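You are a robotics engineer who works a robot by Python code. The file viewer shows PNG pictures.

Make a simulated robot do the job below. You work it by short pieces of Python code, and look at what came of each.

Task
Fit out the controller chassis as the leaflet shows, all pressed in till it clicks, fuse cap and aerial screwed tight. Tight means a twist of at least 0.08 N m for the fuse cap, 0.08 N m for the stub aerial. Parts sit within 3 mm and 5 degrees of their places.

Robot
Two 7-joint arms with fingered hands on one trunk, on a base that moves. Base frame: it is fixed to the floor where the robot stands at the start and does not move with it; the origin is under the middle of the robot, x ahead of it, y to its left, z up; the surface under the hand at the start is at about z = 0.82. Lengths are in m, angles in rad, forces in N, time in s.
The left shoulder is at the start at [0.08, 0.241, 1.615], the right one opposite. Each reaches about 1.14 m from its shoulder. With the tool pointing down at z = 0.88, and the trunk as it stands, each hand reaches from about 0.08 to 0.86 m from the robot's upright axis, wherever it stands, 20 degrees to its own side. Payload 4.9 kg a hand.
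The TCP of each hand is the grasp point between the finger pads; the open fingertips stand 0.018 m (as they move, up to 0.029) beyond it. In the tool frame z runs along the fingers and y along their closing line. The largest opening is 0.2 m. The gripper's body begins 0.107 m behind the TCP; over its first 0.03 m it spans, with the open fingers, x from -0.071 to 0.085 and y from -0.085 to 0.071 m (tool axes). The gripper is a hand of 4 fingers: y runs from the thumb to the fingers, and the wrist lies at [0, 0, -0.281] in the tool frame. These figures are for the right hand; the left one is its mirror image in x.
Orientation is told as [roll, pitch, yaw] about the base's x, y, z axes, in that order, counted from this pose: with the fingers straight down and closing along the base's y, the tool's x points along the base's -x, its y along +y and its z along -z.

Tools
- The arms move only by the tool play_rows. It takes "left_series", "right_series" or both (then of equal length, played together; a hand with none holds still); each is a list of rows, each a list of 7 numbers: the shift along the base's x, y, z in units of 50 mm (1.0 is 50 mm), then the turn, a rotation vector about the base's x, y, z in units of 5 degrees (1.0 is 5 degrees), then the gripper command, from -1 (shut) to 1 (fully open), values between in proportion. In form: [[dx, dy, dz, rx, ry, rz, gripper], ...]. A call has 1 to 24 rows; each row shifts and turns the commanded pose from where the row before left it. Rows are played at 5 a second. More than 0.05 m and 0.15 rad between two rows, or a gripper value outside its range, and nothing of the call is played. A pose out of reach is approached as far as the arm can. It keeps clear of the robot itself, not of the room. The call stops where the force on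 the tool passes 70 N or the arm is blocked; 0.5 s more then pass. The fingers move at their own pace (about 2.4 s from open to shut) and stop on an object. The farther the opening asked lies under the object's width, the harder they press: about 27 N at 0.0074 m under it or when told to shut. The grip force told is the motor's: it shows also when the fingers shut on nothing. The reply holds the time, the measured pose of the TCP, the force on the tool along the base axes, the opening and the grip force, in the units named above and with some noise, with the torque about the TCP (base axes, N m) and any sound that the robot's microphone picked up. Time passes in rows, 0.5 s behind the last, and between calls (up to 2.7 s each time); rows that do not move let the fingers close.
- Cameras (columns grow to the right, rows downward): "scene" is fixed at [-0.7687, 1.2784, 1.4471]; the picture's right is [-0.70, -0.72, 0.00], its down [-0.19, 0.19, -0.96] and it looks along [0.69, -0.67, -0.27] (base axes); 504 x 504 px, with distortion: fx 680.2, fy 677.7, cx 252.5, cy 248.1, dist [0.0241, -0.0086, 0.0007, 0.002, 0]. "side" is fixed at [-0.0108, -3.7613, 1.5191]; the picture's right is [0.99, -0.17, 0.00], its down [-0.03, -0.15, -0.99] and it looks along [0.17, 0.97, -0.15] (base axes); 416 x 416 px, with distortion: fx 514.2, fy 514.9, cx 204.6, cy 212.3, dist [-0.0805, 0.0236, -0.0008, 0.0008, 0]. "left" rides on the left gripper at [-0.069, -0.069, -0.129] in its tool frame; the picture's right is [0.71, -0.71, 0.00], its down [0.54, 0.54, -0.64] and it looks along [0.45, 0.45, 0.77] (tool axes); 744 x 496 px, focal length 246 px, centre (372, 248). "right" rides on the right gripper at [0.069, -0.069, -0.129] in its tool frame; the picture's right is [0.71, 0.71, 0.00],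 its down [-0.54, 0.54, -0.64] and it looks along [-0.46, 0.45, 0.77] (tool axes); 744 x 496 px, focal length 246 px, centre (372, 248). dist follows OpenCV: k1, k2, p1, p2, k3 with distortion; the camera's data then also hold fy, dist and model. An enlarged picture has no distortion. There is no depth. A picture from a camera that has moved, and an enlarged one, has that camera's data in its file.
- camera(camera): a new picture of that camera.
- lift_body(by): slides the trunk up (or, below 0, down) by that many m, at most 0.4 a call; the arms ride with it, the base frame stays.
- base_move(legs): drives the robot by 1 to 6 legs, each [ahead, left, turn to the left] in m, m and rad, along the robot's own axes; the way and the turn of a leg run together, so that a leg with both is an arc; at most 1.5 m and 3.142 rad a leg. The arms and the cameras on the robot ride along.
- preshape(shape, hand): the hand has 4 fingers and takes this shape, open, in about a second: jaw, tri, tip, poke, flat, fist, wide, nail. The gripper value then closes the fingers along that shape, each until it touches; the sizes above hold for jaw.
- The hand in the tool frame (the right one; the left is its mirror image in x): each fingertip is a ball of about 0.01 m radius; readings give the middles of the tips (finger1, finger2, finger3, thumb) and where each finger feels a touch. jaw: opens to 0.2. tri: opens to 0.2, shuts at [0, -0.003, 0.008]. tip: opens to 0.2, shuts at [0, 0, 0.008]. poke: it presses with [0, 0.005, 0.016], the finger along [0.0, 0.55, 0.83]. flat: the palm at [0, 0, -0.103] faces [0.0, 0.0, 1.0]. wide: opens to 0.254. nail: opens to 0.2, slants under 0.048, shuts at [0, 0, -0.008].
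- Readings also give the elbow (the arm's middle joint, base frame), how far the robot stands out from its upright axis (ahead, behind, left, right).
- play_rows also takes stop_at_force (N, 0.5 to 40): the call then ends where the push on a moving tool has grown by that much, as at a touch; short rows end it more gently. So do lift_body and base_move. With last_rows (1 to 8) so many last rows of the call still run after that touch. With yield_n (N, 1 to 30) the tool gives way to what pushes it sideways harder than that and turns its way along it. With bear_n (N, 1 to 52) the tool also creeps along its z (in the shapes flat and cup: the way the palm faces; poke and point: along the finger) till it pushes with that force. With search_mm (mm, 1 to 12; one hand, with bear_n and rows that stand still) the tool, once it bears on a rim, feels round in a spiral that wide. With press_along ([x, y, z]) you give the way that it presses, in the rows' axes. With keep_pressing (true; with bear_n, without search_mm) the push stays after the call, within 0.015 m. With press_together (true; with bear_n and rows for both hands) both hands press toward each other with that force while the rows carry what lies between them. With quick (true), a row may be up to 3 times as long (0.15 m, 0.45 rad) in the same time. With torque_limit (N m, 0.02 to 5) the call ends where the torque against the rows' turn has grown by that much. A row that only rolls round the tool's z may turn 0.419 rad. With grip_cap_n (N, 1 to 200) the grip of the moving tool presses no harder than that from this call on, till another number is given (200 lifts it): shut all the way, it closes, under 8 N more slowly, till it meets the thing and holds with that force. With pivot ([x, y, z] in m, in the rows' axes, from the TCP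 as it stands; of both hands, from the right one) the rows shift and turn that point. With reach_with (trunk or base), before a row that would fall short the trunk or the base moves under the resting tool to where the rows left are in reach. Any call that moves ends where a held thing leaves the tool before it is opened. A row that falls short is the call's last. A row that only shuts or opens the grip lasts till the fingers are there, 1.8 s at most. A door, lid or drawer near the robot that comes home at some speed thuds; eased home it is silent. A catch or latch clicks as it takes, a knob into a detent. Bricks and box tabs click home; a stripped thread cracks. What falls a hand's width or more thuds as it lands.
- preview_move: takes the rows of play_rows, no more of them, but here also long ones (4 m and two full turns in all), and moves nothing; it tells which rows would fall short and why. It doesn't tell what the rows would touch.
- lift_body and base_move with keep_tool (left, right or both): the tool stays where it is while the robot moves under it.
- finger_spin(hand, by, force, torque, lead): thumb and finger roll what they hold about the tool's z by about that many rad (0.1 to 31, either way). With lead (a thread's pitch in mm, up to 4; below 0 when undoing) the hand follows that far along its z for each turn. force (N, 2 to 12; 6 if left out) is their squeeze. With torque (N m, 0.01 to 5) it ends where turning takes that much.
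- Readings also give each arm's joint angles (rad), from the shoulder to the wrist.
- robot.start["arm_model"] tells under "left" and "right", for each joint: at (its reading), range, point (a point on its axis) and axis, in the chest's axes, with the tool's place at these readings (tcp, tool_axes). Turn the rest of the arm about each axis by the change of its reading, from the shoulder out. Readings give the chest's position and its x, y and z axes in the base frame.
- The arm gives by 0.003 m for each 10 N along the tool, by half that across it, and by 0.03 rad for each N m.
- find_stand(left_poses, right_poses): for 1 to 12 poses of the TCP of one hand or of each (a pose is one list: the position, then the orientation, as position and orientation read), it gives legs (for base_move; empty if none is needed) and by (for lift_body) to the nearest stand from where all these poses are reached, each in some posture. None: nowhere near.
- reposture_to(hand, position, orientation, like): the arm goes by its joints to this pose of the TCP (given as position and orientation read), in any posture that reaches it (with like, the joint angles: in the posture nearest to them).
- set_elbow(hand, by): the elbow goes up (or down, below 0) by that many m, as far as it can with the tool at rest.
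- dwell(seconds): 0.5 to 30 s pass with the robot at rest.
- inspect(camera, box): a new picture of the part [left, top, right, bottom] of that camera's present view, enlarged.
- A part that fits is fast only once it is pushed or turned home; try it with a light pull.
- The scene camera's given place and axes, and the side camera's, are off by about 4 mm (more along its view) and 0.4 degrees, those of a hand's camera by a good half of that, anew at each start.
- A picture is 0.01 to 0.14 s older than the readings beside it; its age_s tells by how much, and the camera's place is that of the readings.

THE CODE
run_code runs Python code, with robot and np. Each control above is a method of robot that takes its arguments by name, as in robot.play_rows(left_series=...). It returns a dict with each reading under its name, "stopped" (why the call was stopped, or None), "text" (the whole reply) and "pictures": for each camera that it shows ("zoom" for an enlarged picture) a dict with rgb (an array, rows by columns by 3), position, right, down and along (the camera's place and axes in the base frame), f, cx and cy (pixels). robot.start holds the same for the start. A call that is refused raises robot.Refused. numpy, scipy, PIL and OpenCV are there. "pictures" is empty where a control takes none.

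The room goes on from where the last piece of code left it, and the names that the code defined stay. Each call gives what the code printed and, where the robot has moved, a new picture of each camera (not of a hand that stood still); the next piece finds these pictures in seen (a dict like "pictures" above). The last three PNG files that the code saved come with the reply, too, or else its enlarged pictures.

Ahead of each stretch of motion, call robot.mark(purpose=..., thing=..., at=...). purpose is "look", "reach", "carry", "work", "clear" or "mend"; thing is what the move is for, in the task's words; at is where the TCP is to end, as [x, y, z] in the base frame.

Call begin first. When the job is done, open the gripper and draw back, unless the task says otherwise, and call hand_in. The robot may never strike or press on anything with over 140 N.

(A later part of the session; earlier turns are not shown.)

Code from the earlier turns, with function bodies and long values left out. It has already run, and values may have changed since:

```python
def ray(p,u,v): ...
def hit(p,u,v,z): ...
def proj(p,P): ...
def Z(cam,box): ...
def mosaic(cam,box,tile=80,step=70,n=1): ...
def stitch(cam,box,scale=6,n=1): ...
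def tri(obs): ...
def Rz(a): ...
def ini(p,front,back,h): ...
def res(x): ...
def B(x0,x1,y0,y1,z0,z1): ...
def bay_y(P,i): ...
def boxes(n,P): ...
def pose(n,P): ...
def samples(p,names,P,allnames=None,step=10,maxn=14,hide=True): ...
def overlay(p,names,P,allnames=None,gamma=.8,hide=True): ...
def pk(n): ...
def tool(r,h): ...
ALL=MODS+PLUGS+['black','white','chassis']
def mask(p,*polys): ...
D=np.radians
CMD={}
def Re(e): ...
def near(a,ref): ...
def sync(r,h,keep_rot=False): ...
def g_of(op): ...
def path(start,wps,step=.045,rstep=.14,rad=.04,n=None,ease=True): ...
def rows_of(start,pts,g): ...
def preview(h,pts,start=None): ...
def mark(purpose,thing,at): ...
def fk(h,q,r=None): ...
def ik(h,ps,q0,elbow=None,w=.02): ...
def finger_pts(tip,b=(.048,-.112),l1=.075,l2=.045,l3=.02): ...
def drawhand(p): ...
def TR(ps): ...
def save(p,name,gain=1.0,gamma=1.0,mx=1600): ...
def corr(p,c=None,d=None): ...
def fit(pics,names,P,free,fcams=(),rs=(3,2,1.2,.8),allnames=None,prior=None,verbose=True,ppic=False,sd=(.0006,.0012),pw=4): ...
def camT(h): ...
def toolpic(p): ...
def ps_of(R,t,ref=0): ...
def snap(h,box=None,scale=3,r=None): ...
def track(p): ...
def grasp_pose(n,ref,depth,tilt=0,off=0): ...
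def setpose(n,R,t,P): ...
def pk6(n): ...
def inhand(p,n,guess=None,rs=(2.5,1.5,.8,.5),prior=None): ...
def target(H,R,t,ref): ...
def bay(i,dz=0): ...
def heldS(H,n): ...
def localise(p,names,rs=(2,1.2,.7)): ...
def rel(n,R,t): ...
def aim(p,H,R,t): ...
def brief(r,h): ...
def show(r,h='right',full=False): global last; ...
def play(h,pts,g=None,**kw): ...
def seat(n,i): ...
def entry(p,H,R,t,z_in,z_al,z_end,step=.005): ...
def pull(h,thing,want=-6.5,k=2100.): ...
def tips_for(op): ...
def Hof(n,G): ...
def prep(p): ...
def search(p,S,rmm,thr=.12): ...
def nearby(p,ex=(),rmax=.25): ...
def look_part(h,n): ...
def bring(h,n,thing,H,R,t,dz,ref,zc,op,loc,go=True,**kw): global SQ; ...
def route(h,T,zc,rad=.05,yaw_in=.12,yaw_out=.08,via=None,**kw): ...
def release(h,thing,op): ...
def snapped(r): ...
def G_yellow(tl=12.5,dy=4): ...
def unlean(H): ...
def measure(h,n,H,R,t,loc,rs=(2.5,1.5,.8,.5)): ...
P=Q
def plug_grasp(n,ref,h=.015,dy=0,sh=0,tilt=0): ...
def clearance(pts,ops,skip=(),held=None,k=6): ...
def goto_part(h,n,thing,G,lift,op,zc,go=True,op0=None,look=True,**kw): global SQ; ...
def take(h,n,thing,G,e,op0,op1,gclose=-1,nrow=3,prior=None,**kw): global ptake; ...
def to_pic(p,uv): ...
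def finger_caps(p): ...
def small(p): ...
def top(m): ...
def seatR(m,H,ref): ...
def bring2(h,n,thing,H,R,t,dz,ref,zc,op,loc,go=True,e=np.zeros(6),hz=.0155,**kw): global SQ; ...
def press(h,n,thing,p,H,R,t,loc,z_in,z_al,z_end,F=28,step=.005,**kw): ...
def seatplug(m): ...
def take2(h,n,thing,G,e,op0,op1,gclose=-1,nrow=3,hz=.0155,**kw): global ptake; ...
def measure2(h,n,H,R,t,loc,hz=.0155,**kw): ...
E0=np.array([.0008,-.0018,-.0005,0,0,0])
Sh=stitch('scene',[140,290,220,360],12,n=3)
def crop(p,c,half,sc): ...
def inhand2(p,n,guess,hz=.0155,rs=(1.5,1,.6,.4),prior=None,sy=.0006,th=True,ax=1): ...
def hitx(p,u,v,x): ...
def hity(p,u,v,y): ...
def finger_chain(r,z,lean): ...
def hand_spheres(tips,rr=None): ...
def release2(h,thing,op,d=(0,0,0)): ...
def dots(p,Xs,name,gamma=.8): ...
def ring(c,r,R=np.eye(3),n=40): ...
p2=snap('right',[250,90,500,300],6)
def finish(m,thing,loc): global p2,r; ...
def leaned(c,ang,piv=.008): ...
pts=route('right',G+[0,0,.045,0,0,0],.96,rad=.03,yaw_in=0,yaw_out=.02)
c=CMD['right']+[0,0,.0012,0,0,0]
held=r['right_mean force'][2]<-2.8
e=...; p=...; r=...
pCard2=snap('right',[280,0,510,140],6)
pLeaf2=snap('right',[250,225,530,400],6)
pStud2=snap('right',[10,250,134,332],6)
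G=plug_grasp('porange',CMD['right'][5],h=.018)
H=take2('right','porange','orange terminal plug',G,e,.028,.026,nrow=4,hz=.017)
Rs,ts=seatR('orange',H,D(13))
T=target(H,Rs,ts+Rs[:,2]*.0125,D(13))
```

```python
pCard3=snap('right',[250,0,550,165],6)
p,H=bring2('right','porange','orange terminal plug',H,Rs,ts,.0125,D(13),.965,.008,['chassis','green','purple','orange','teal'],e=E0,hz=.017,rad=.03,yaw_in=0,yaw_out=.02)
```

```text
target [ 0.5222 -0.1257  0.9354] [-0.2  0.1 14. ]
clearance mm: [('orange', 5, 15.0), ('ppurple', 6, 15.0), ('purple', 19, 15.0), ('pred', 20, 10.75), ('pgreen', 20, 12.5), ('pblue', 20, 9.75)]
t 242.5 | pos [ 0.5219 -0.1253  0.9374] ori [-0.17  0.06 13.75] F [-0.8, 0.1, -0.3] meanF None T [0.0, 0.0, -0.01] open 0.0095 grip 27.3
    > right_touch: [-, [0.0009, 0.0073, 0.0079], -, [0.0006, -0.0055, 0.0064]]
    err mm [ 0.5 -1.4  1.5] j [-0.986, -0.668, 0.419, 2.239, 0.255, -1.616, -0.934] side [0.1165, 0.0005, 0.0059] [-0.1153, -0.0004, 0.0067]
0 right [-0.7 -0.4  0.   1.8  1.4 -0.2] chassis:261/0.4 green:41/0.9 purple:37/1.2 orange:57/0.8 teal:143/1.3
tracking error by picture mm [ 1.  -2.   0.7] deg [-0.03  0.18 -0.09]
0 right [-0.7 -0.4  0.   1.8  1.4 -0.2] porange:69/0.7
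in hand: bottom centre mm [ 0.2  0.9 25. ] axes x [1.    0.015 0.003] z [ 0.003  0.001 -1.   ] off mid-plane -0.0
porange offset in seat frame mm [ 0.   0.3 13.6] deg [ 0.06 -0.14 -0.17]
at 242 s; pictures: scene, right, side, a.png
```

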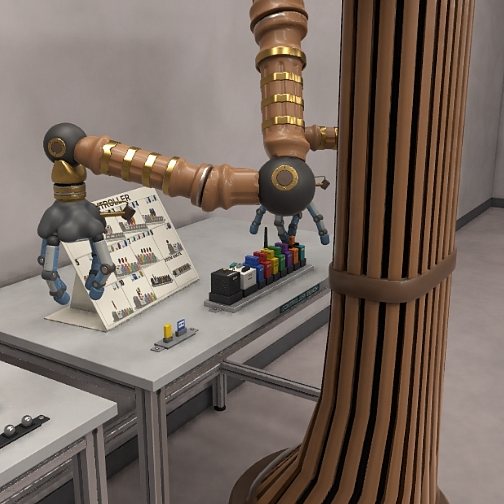

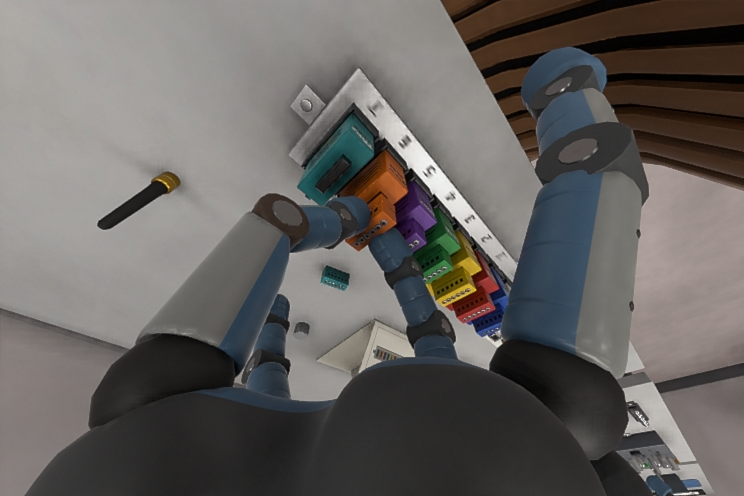

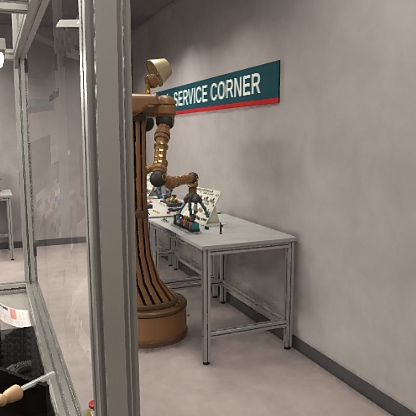

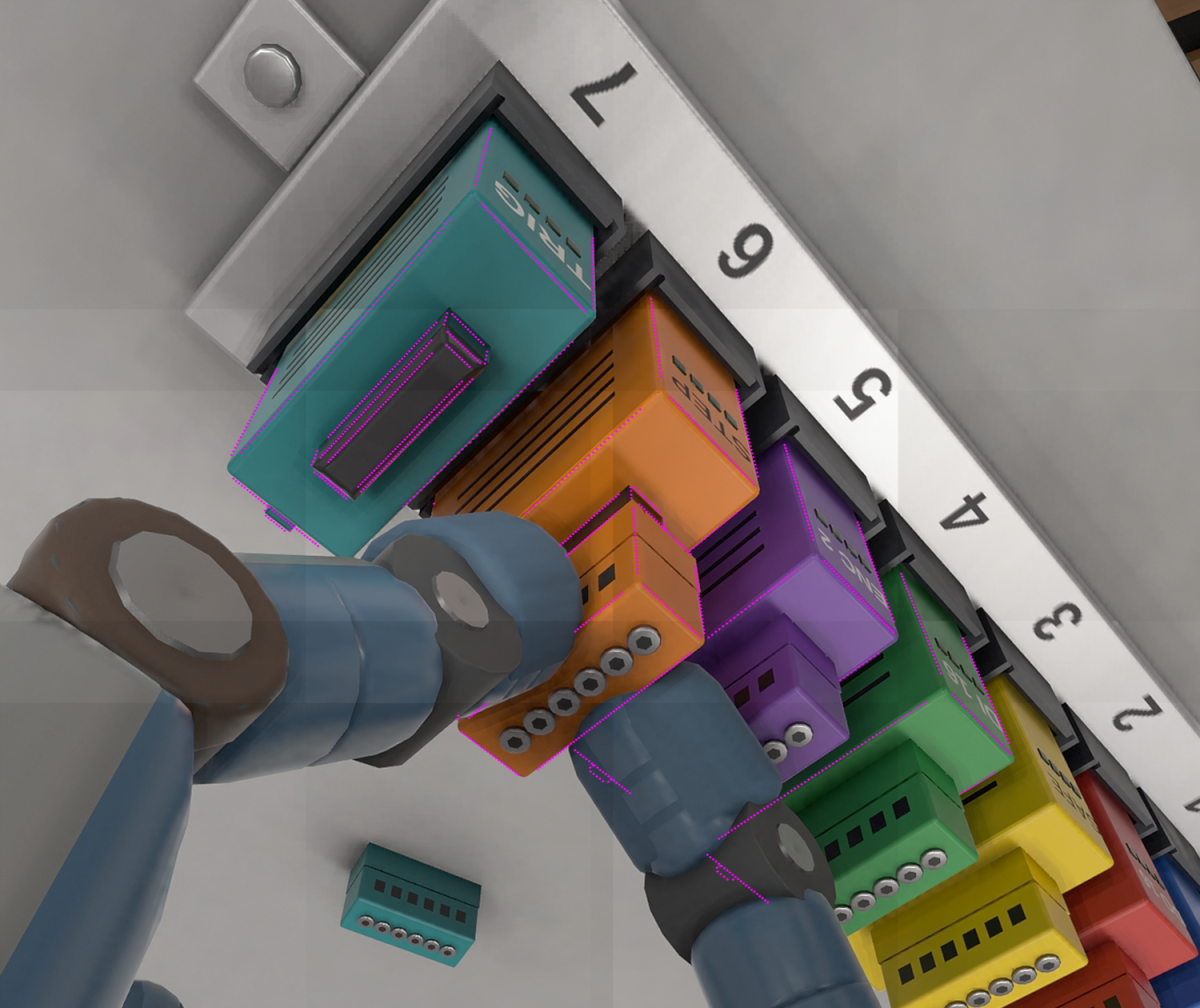

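```python
pCap2=snap('right',[270,300,332,350],8);pCap2['d']=p['d']
def finish(m,thing,loc):
    global r,p2
    n='p'+m
    pts=entry(p,H,Rs,ts,.0100,.0065,-.006,.004)
    k=len(pts)-2
    for i in range(2,len(pts)): pts[i]=leaned(pts[i],D(min(4,2*(i-1))))
    mark('work',thing,pts[-1][:3]+[0,0,.006])
    r=play('right',pts+[pts[-1]],stop_at_force=22)
    print(snapped(r),r['stopped'])
    if snapped(r): r=pull('right',thing,-4.5,k=2400)
    p2=snap('right',[250,90,500,300],6);p2['d']=p['d']
    localise(p2,loc)
    H2,q=inhand2(p2,n,H,prior={n+'.p':.03,n+'.r':.03},sy=.001,rs=(2.5,1.5,1,.6));rel(n,Rs,ts)
    save(overlay(q,[n,m],P,ALL,gamma=.7),'a.png',mx=1000)
finish('orange','orange terminal plug',['chassis','teal','purple','orange'])
```

```text
t 244.4 | pos [ 0.5228 -0.1255  0.9222] ori [ 3.9  -0.34 14.32] F [-0.7, -0.9, 12.1] meanF None T [-0.02, 0.0, -0.01] open 0.0094 grip 26.8
    > right_touch: [-, [0.0001, 0.0079, 0.007], -, [-0.0001, -0.0057, 0.0071]]
    > heard: snap
    err mm [ 1.3 -1.2  5.9] j [-0.963, -0.693, 0.433, 2.206, 0.323, -1.517, -0.984] side [0.1156, -0.001, 0.007] [-0.1153, -0.0004, 0.0067]
True None
t 245.3 | pos [ 0.5232 -0.1262  0.9232] ori [ 3.78 -0.29 14.21] F [1.1, 1.5, -4.5] meanF [0.39, 0.65, -3.9] T [-0.05, 0.0, 0.01] open 0.0093 grip 26.8
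    > right_touch: [-, [-0.0003, 0.0083, 0.0073], -, [-0.0003, -0.0054, 0.0075]]
    err mm [ 1.7 -1.9  0. ] j [-0.963, -0.695, 0.433, 2.211, 0.325, -1.522, -0.984] side [0.1156, -0.001, 0.007] [-0.1153, -0.0004, 0.0067]
0 right [-0.1  0.3  0.1  3.5 -0.7 -0.1] chassis:325/0.3 teal:137/2.1 purple:47/2.0 orange:61/1.9
0 right [-0.1  0.3  0.1  3.5 -0.7 -0.1] porange:67/0.7
in hand: bottom centre mm [ 0.2  1.3 25.7] axes x [ 1.     0.001 -0.014] z [-0.014 -0.012 -1.   ] off mid-plane -0.0
porange offset in seat frame mm [-0.3 -0.7  0.2] deg [-4.59 -0.67  1.15]
at 245 s; pictures: scene, right, side, a.png
```

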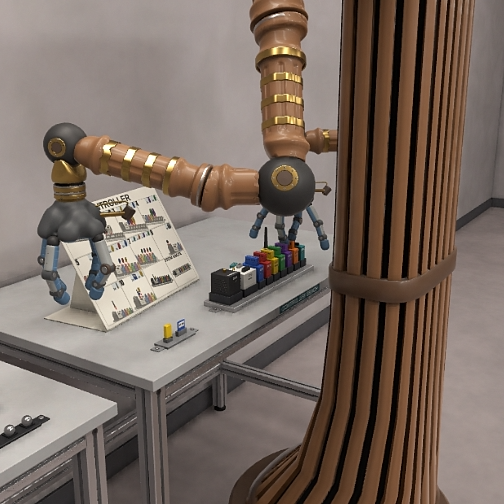

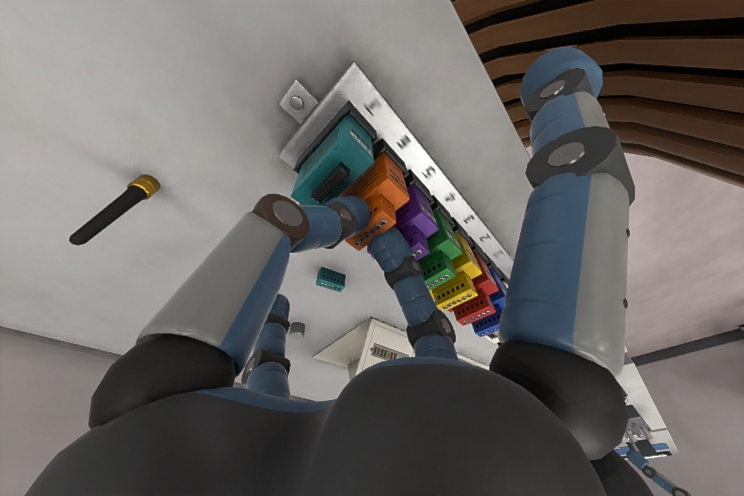

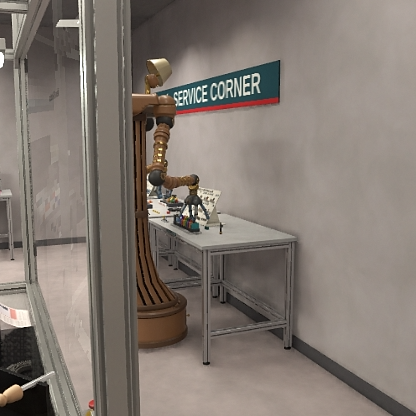

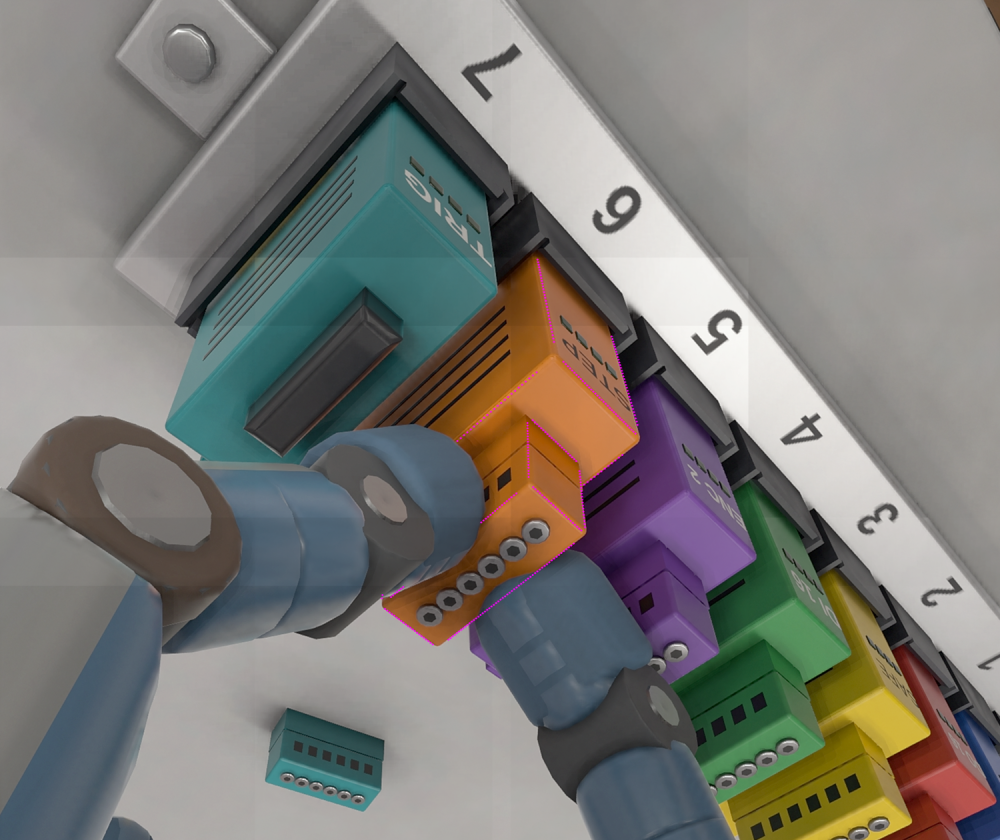

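```python
Sx=stitch('scene',[235,228,310,285],16,n=3);Sx['cam']='scene';Sx['R0']=Sh['R0']
save(Sx,'b.png',gamma=.7)
Ssd=stitch('side',[165,195,215,240],20,n=3);save(Ssd,'c.png',gamma=.7)
zz=snap('right',[380,190,504,350],8);zz['d']=p2['d'];zz['T']=p2['T']
save(overlay(zz,['ppurple','pgreen','pyellow','pred'],P,ALL,gamma=.6),'a.png')
```

```text
at 245 s; pictures: b.png, c.png, a.png
```

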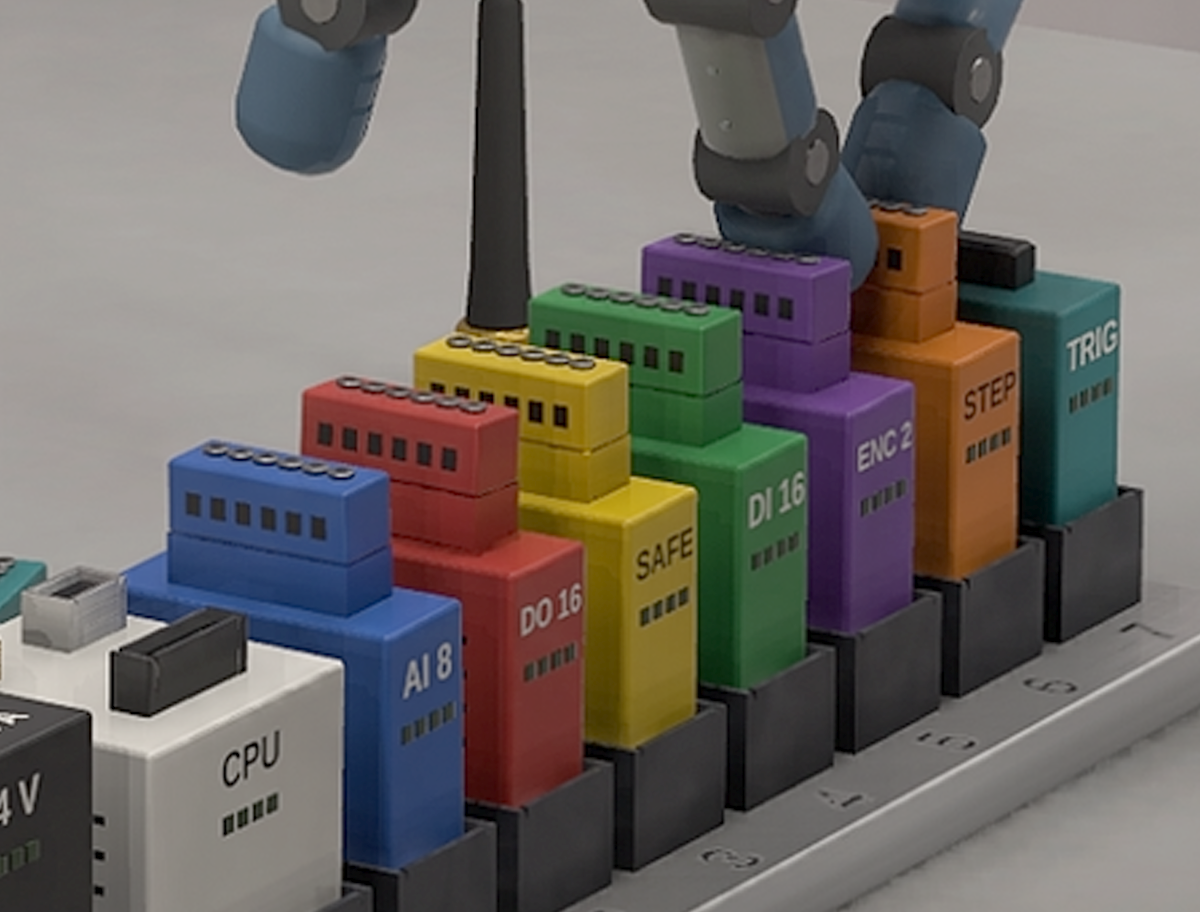

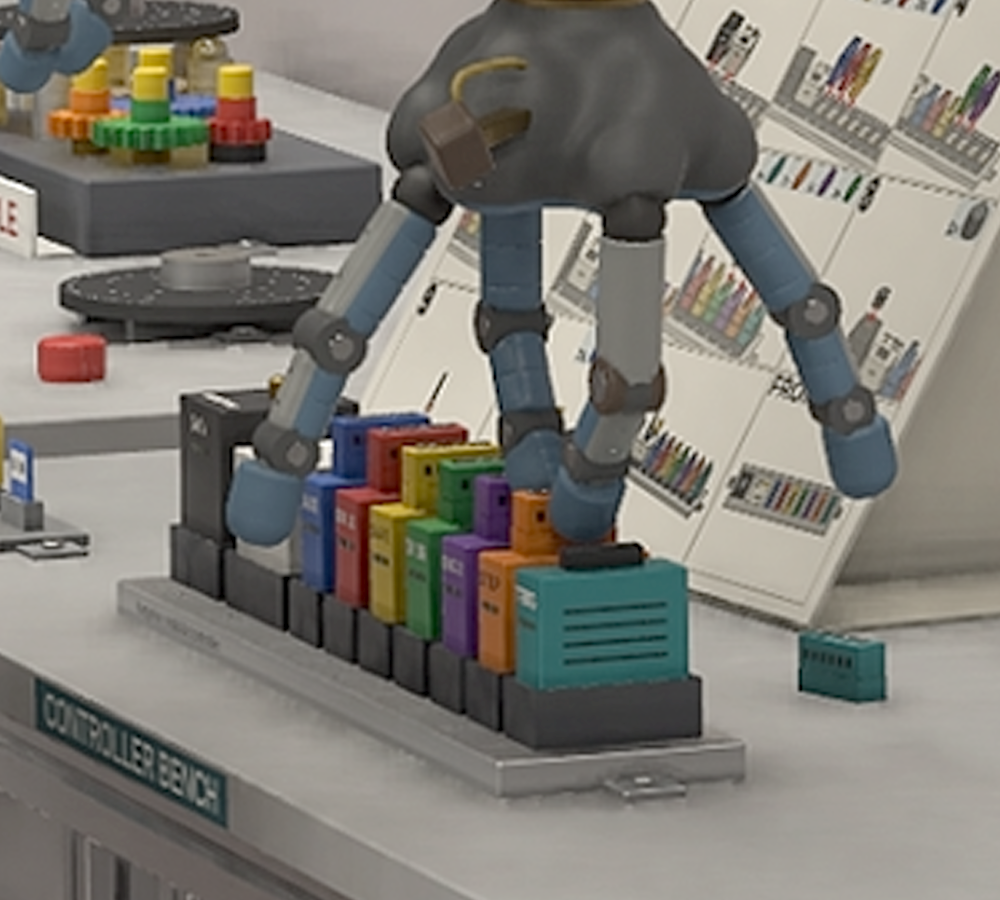

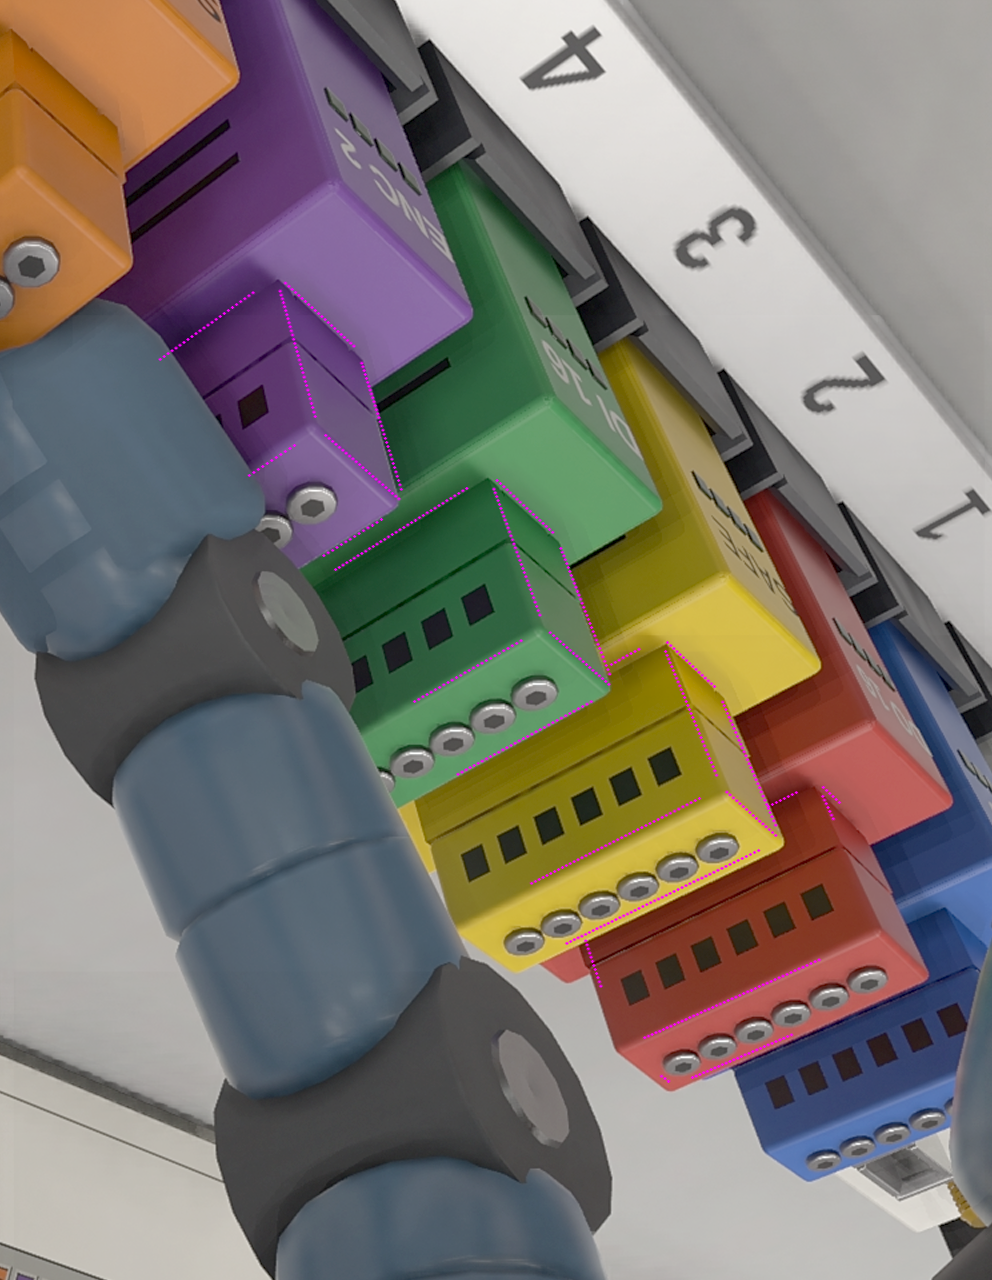

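```python
seatplug('orange')
G=plug_grasp('pteal',D(-61),h=.018)
SQ=False;clearance([G+[0,0,.1,0,0,0],G+[0,0,.05,0,0,0],G],.028);SQ='both';clearance([G],.01,skip=['pteal'])
pts=route('right',G+[0,0,.045,0,0,0],.96,rad=.03,yaw_in=0,yaw_out=.02);SQ=False
clearance(pts[1:],.028,k=9);print(np.round(pts,3))
```

```text
clearance mm: [('pteal', 6, 2.0), ('table', 8, 2.0), ('purple', 33, 2.0), ('green', 34, 2.0), ('chassis', 45, 2.0), ('ppurple', 46, 1.5)]
clearance mm: [('table', 8, 0.0), ('green', 40, 0.0), ('purple', 41, 0.0), ('pyellow', 48, 0.0), ('chassis', 50, 0.0), ('pred', 51, 0.0)]
clearance mm: [('porange', 20, 0.25), ('ppurple', 22, 0.0), ('pteal', 34, 10.0), ('orange', 34, 0.25), ('purple', 36, 0.0), ('pgreen', 36, 0.5), ('teal', 37, 0.0), ('pred', 43, 4.75), ('pblue', 44, 6.0)]
[[ 0.522 -0.124  0.947  0.068 -0.     0.241]
 [ 0.535 -0.113  0.959  0.06  -0.     0.105]
 [ 0.548 -0.102  0.96   0.053 -0.    -0.032]
 [ 0.56  -0.091  0.96   0.046 -0.    -0.169]
 [ 0.573 -0.08   0.96   0.039 -0.    -0.306]
 [ 0.586 -0.069  0.96   0.031 -0.    -0.444]
 [ 0.599 -0.058  0.96   0.024 -0.    -0.581]
 [ 0.612 -0.046  0.96   0.017 -0.    -0.718]
 [ 0.625 -0.035  0.959  0.01  -0.    -0.856]
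 [ 0.637 -0.025  0.951  0.003 -0.    -0.993]
 [ 0.642 -0.021  0.912  0.     0.    -1.053]
 [ 0.642 -0.021  0.893  0.     0.    -1.059]]
at 245 s; pictures: none, as the robot has not moved
```

```python
r=release2('right','orange terminal plug',.018,(0,-.0003,0))
if r['right_finger_force']<3:
    p,e=goto_part('right','pteal','teal terminal plug',G,.045,.028,.96,op0=.018,rad=.03,yaw_in=0,yaw_out=.02)
```

```text
t 247.9 | pos [ 0.5206 -0.1265  0.9237] ori [ 3.84 -0.23 14.27] F [0.7, -1.4, 1.9] meanF None T [0.12, 0.01, -0.02] open 0.0188 grip 0.1
    > right_touch: [-, [-0.0006, 0.0321, 0.0084], -, -]
    err mm [-0.9 -1.9  0.5] j [-0.962, -0.696, 0.429, 2.213, 0.323, -1.52, -0.983] side [0.1156, -0.001, 0.007] [-0.1153, -0.0004, 0.0067]
clearance mm: [('ppurple', 10, 0.0), ('porange', 13, 0.0), ('teal', 23, 0.0), ('purple', 25, 0.0), ('orange', 26, 0.0), ('pteal', 34, 11.0)]
clearance mm: [('porange', 10, 0.0), ('ppurple', 12, 0.0), ('orange', 24, 0.0)]
t 250.7 | pos [ 0.6418 -0.019   0.8937] ori [ -0.29  -0.06 -60.45] F [-0.3, -1.1, 0.4] meanF None T [-0.03, 0.02, 0.03] open 0.0277 grip 0.0
    err mm [-0.1  1.6  1. ] j [-0.677, -0.211, 0.314, 1.885, 0.066, -1.686, 0.08] side [0.1463, -0.0002, -0.0124] [-0.1464, 0.0001, -0.013]
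0 right [-0.7 -0.2 -0.4 -4.3  2.5 -2.2] yellow:1/1.2 green:70/0.8 purple:73/1.2 orange:64/2.6 teal:106/1.4 pgreen:16/1.5 ppurple:58/1.4 porange:64/3.0 pteal:47/0.4 chassis:159/1.4
tracking error by picture mm [ 0.7 -0.9  0. ] deg [-0.1  -0.28  0.39]
0 right [-0.7 -0.2 -0.4 -4.3  2.5 -2.2] pteal:47/0.3
part moved by [0.1569 0.093  0.1514]
at 251 s; pictures: scene, right, side, a.png
```

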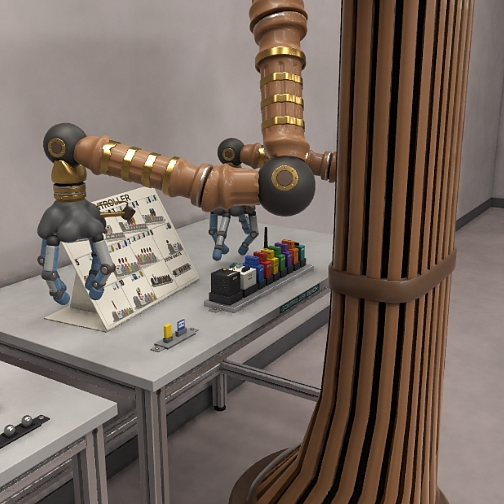

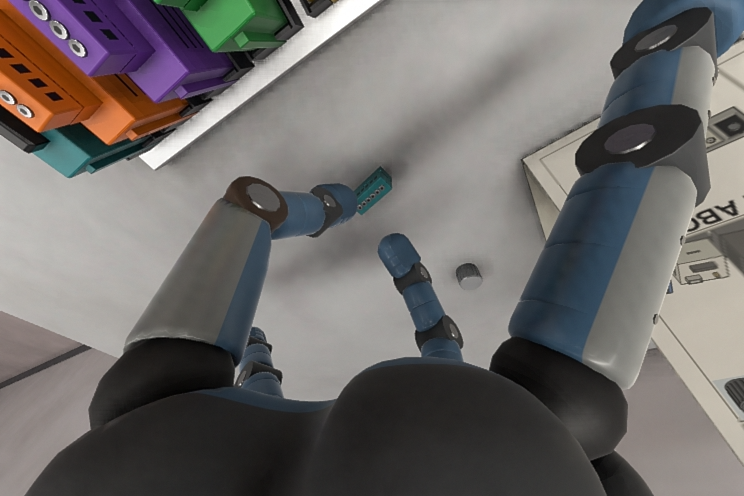

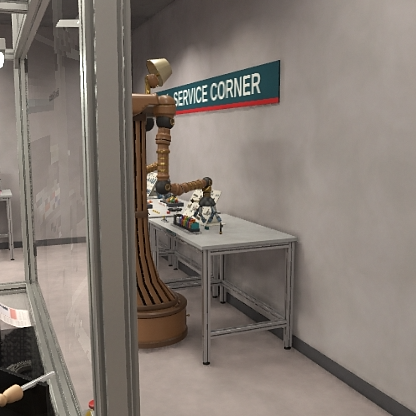

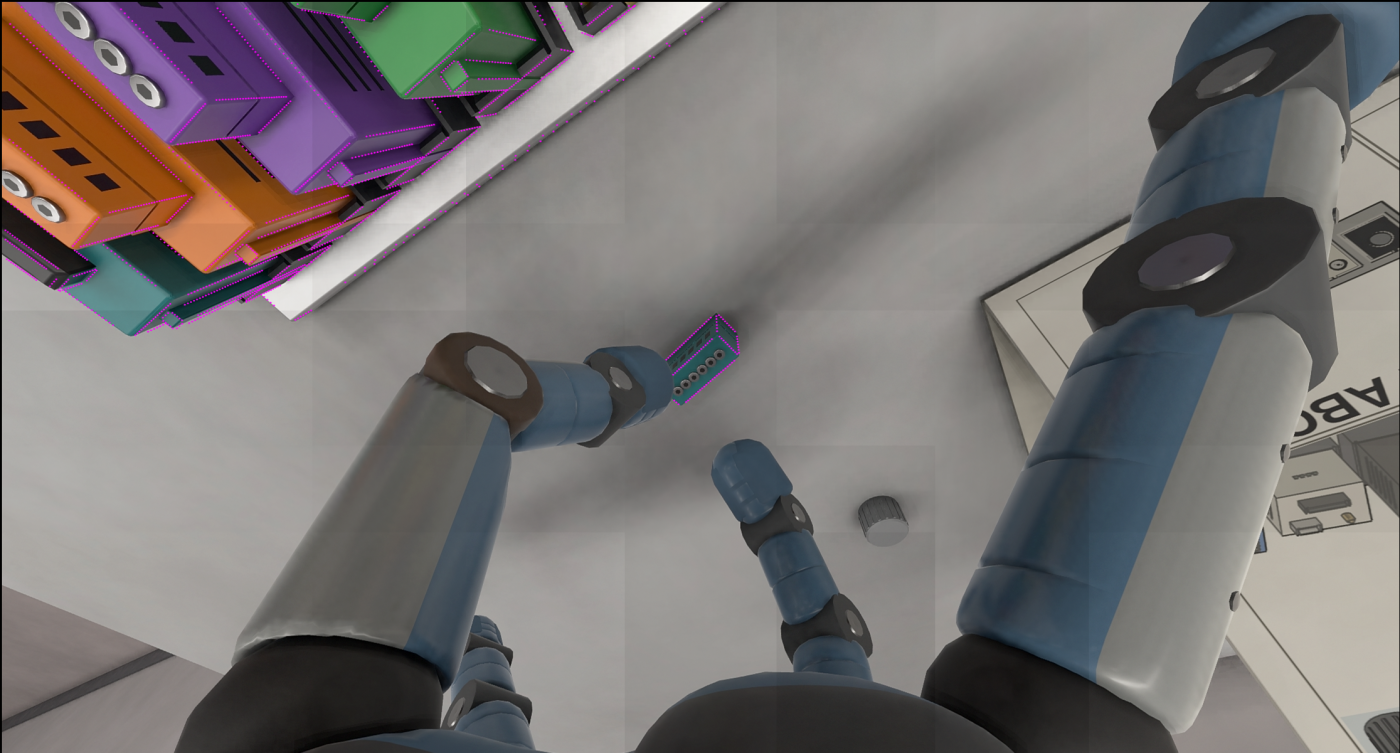

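```python
pCap3=snap('right',[438,250,500,300],10);pCap3['d']=p['d']
G=plug_grasp('pteal',CMD['right'][5],h=.0178)
H=take2('right','pteal','teal terminal plug',G,e,.028,.026,nrow=4,hz=.017)
pCap4=snap('right',[440,270,540,360],8)
save(pCap3,'b.png')
Rs,ts=seatR('teal',H,D(13))
T=target(H,Rs,ts+Rs[:,2]*.0125,D(13));SQ='both'
clearance(route('right',T-E0,.96,rad=.03,yaw_in=0,yaw_out=0.02),.008,skip=['pteal','table'],held=heldS(H,'pteal'),k=10)
```

```text
t 253.3 | pos [ 0.6417 -0.0201  0.8456] ori [  0.23   0.11 -60.85] F [0.4, -0.1, 0.0] meanF [-0.02, 0.17, 0.16] T [0.02, -0.01, 0.0] open 0.0112 grip 26.8
    > right_touch: [-, [-0.0003, 0.0069, 0.0069], -, [0.0003, -0.0067, 0.0068]]
    err mm [ 0.3 -0.6 -1.9] j [-0.719, -0.216, 0.339, 1.778, 0.073, -1.567, 0.098] side [0.1311, -0.0003, -0.0008] [-0.1323, 0.0002, -0.0017]
0 right [] pteal:69/0.6
in hand: bottom centre mm [-0.   0.4 24.1] axes x [ 1.     0.004 -0.001] z [-0.001 -0.001 -1.   ] off mid-plane -0.1
world tilt deg [-0.3  -0.03] z 1.5
clearance mm: [('teal', 5, 12.0), ('porange', 5, 12.0), ('orange', 18, 12.0), ('pyellow', 24, 5.0), ('pgreen', 25, 6.5), ('pred', 27, 4.5), ('ppurple', 29, 8.0), ('yellow', 38, 5.25), ('green', 39, 6.5), ('purple', 41, 7.75)]
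at 253 s; pictures: scene, right, side, a.png, b.png
```

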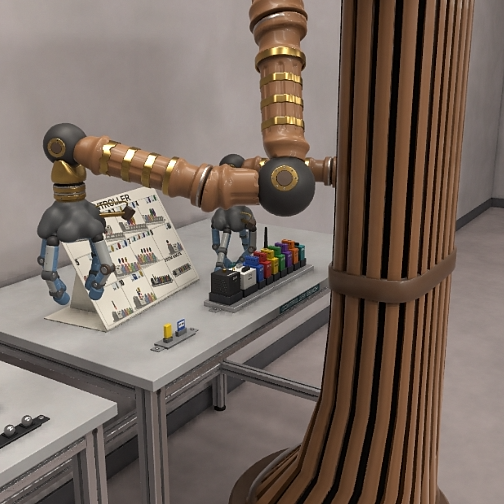

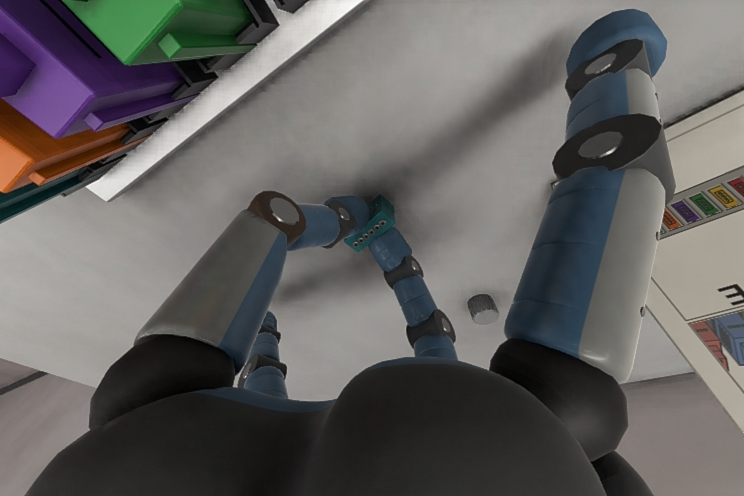

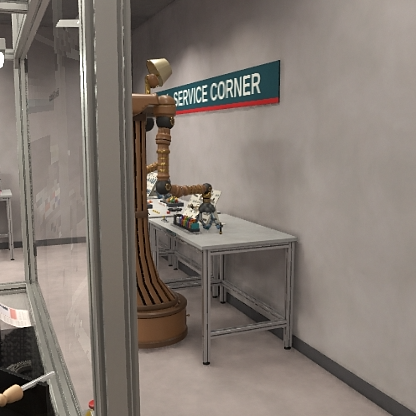

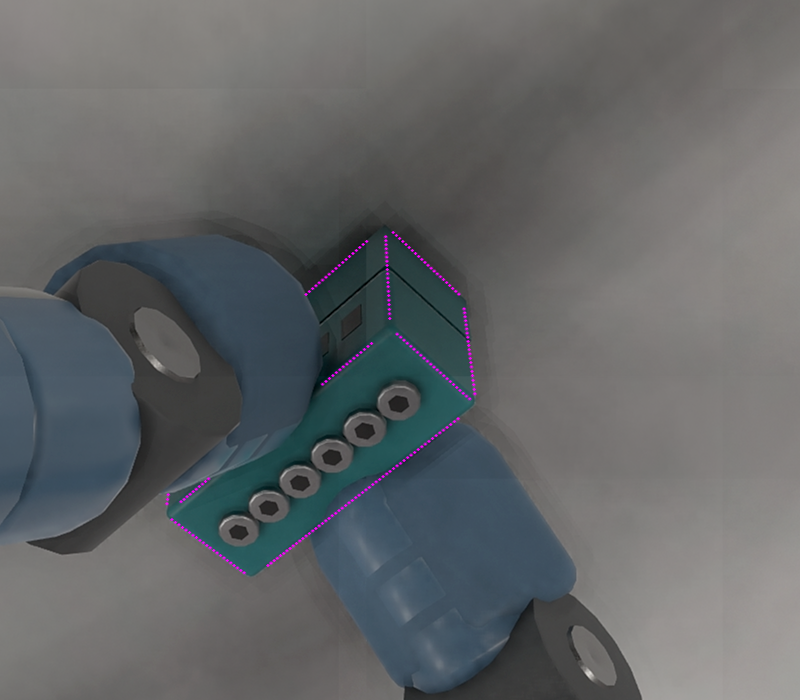

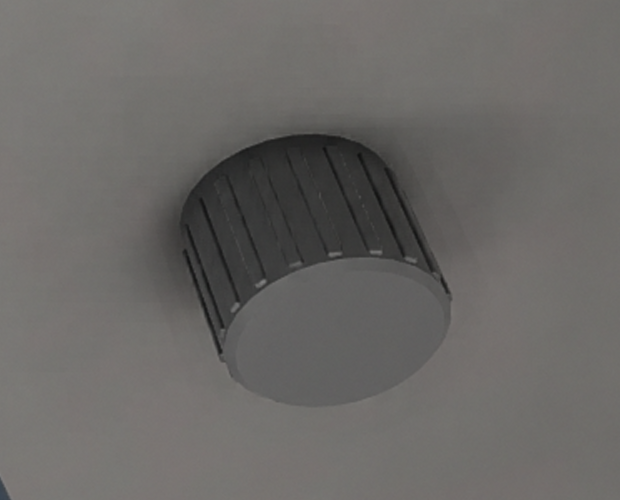

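```python
p,H=bring2('right','pteal','teal terminal plug',H,Rs,ts,.0125,D(13),.96,.008,['chassis','purple','orange','teal'],e=np.array([0,-.0018,-.0003,0,0,0]),hz=.017,rad=.03,yaw_in=0,yaw_out=.02)
```

```text
target [ 0.5307 -0.162   0.9346] [ 0.  -0.  13.4]
clearance mm: [('teal', 5, 12.0), ('porange', 5, 12.0), ('orange', 18, 12.0), ('pyellow', 24, 5.0), ('pgreen', 25, 6.5), ('pred', 27, 4.5)]
t 256.4 | pos [ 0.5291 -0.161   0.9342] ori [ 0.29 -0.11 13.24] F [0.1, 0.0, 0.1] meanF None T [-0.01, 0.01, -0.01] open 0.0112 grip 27.2
    > right_touch: [-, [0.0001, 0.0074, 0.0066], -, [0.0001, -0.0072, 0.0065]]
    err mm [-1.6 -0.8 -0.7] j [-0.939, -0.716, 0.461, 2.238, 0.298, -1.571, -1.002] side [0.1147, 0.0001, 0.0068] [-0.1174, 0.0, 0.0057]
0 right [-0.8  1.  -0.5  1.2  0.3  0.2] chassis:223/0.3 purple:39/0.7 orange:37/1.0 teal:49/1.9
tracking error by picture mm [-0.4 -1.3 -0. ] deg [ 0.2  -0.09 -0.18]
0 right [-0.8  1.  -0.5  1.2  0.3  0.2] pteal:74/0.6
in hand: bottom centre mm [ 0.1  0.3 23.9] axes x [ 1.     0.003 -0.   ] z [-0. -0. -1.] off mid-plane -0.2
pteal offset in seat frame mm [ 0.4 -0.6 13. ] deg [-0.2   0.11 -0.09]
at 256 s; pictures: scene, right, side, a.png
```

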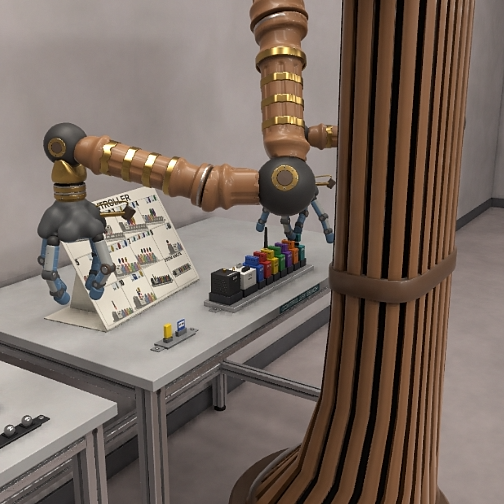

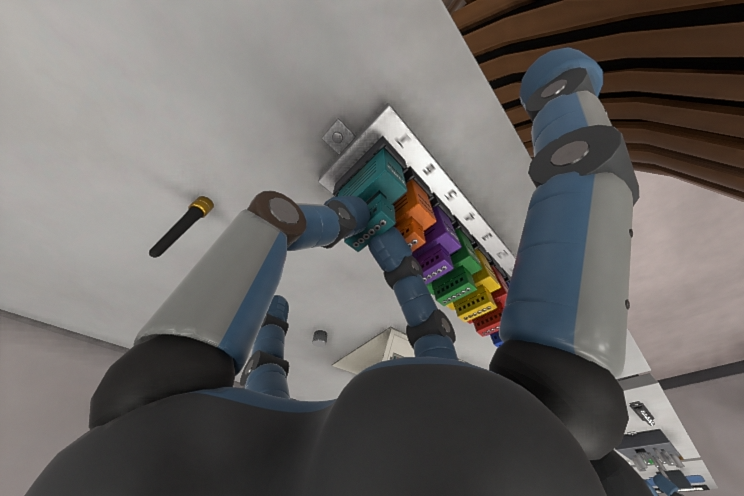

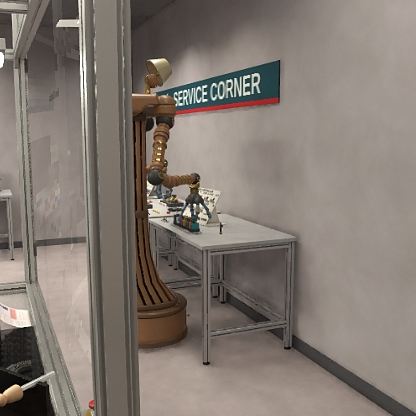

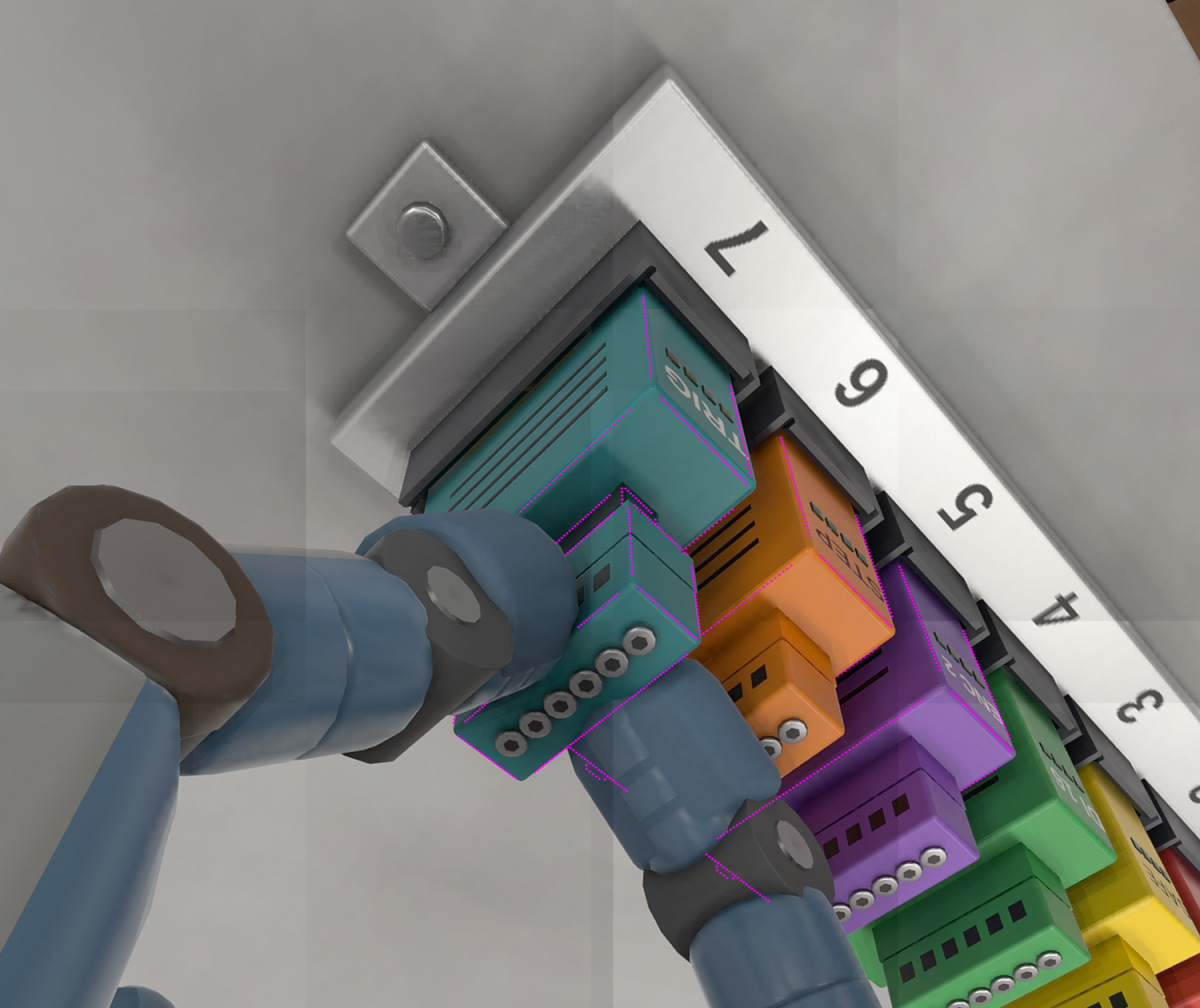

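```python
pAer4=snap('right',[130,180,230,270],8);pAer4['d']=p['d']
ts=ts+Rz(D(12.9))@np.array([-.0004,0,0])
finish('teal','teal terminal plug',['chassis','teal','purple','orange'])
```

```text
t 257.9 | pos [ 0.5292 -0.1626  0.9194] ori [ 3.78  0.   13.69] F [0.0, -1.7, 15.7] meanF None T [0.11, 0.06, 0.0] open 0.0119 grip 26.9
    > right_touch: [-, [-0.0005, 0.01, 0.0067], -, [0.0002, -0.0073, 0.0068]]
    > heard: snap
    err mm [-1.8 -1.4  3.5] j [-0.927, -0.726, 0.482, 2.197, 0.37, -1.501, -1.054] side [0.1147, 0.0001, 0.0068] [-0.1174, 0.0, 0.0057]
True None
t 258.8 | pos [ 0.5315 -0.1613  0.9217] ori [ 3.78  0.11 13.69] F [-0.7, 0.7, -7.3] meanF [-0.17, 0.86, -6.13] T [-0.02, -0.02, 0.02] open 0.012 grip 28.0
    > right_touch: [-, [0.0003, 0.0069, 0.0068], -, [0.0002, -0.0071, 0.007]]
    err mm [ 0.5 -0.1 -2.6] j [-0.925, -0.73, 0.482, 2.203, 0.372, -1.503, -1.054] side [0.1147, 0.0001, 0.0068] [-0.1174, 0.0, 0.0057]
0 right [-1.4  0.8 -0.5  0.6 -0.3 -0.4] chassis:289/0.3 teal:57/2.3 purple:39/2.1 orange:48/2.0
0 right [-1.4  0.8 -0.5  0.6 -0.3 -0.4] pteal:71/0.6
in hand: bottom centre mm [ 0.3  0.7 24.2] axes x [ 1.    -0.008 -0.023] z [-0.023 -0.02  -1.   ] off mid-plane -0.1
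pteal offset in seat frame mm [ 0.  -0.6  0.1] deg [-4.81 -1.4   1.  ]
at 259 s; pictures: scene, right, side, a.png
```

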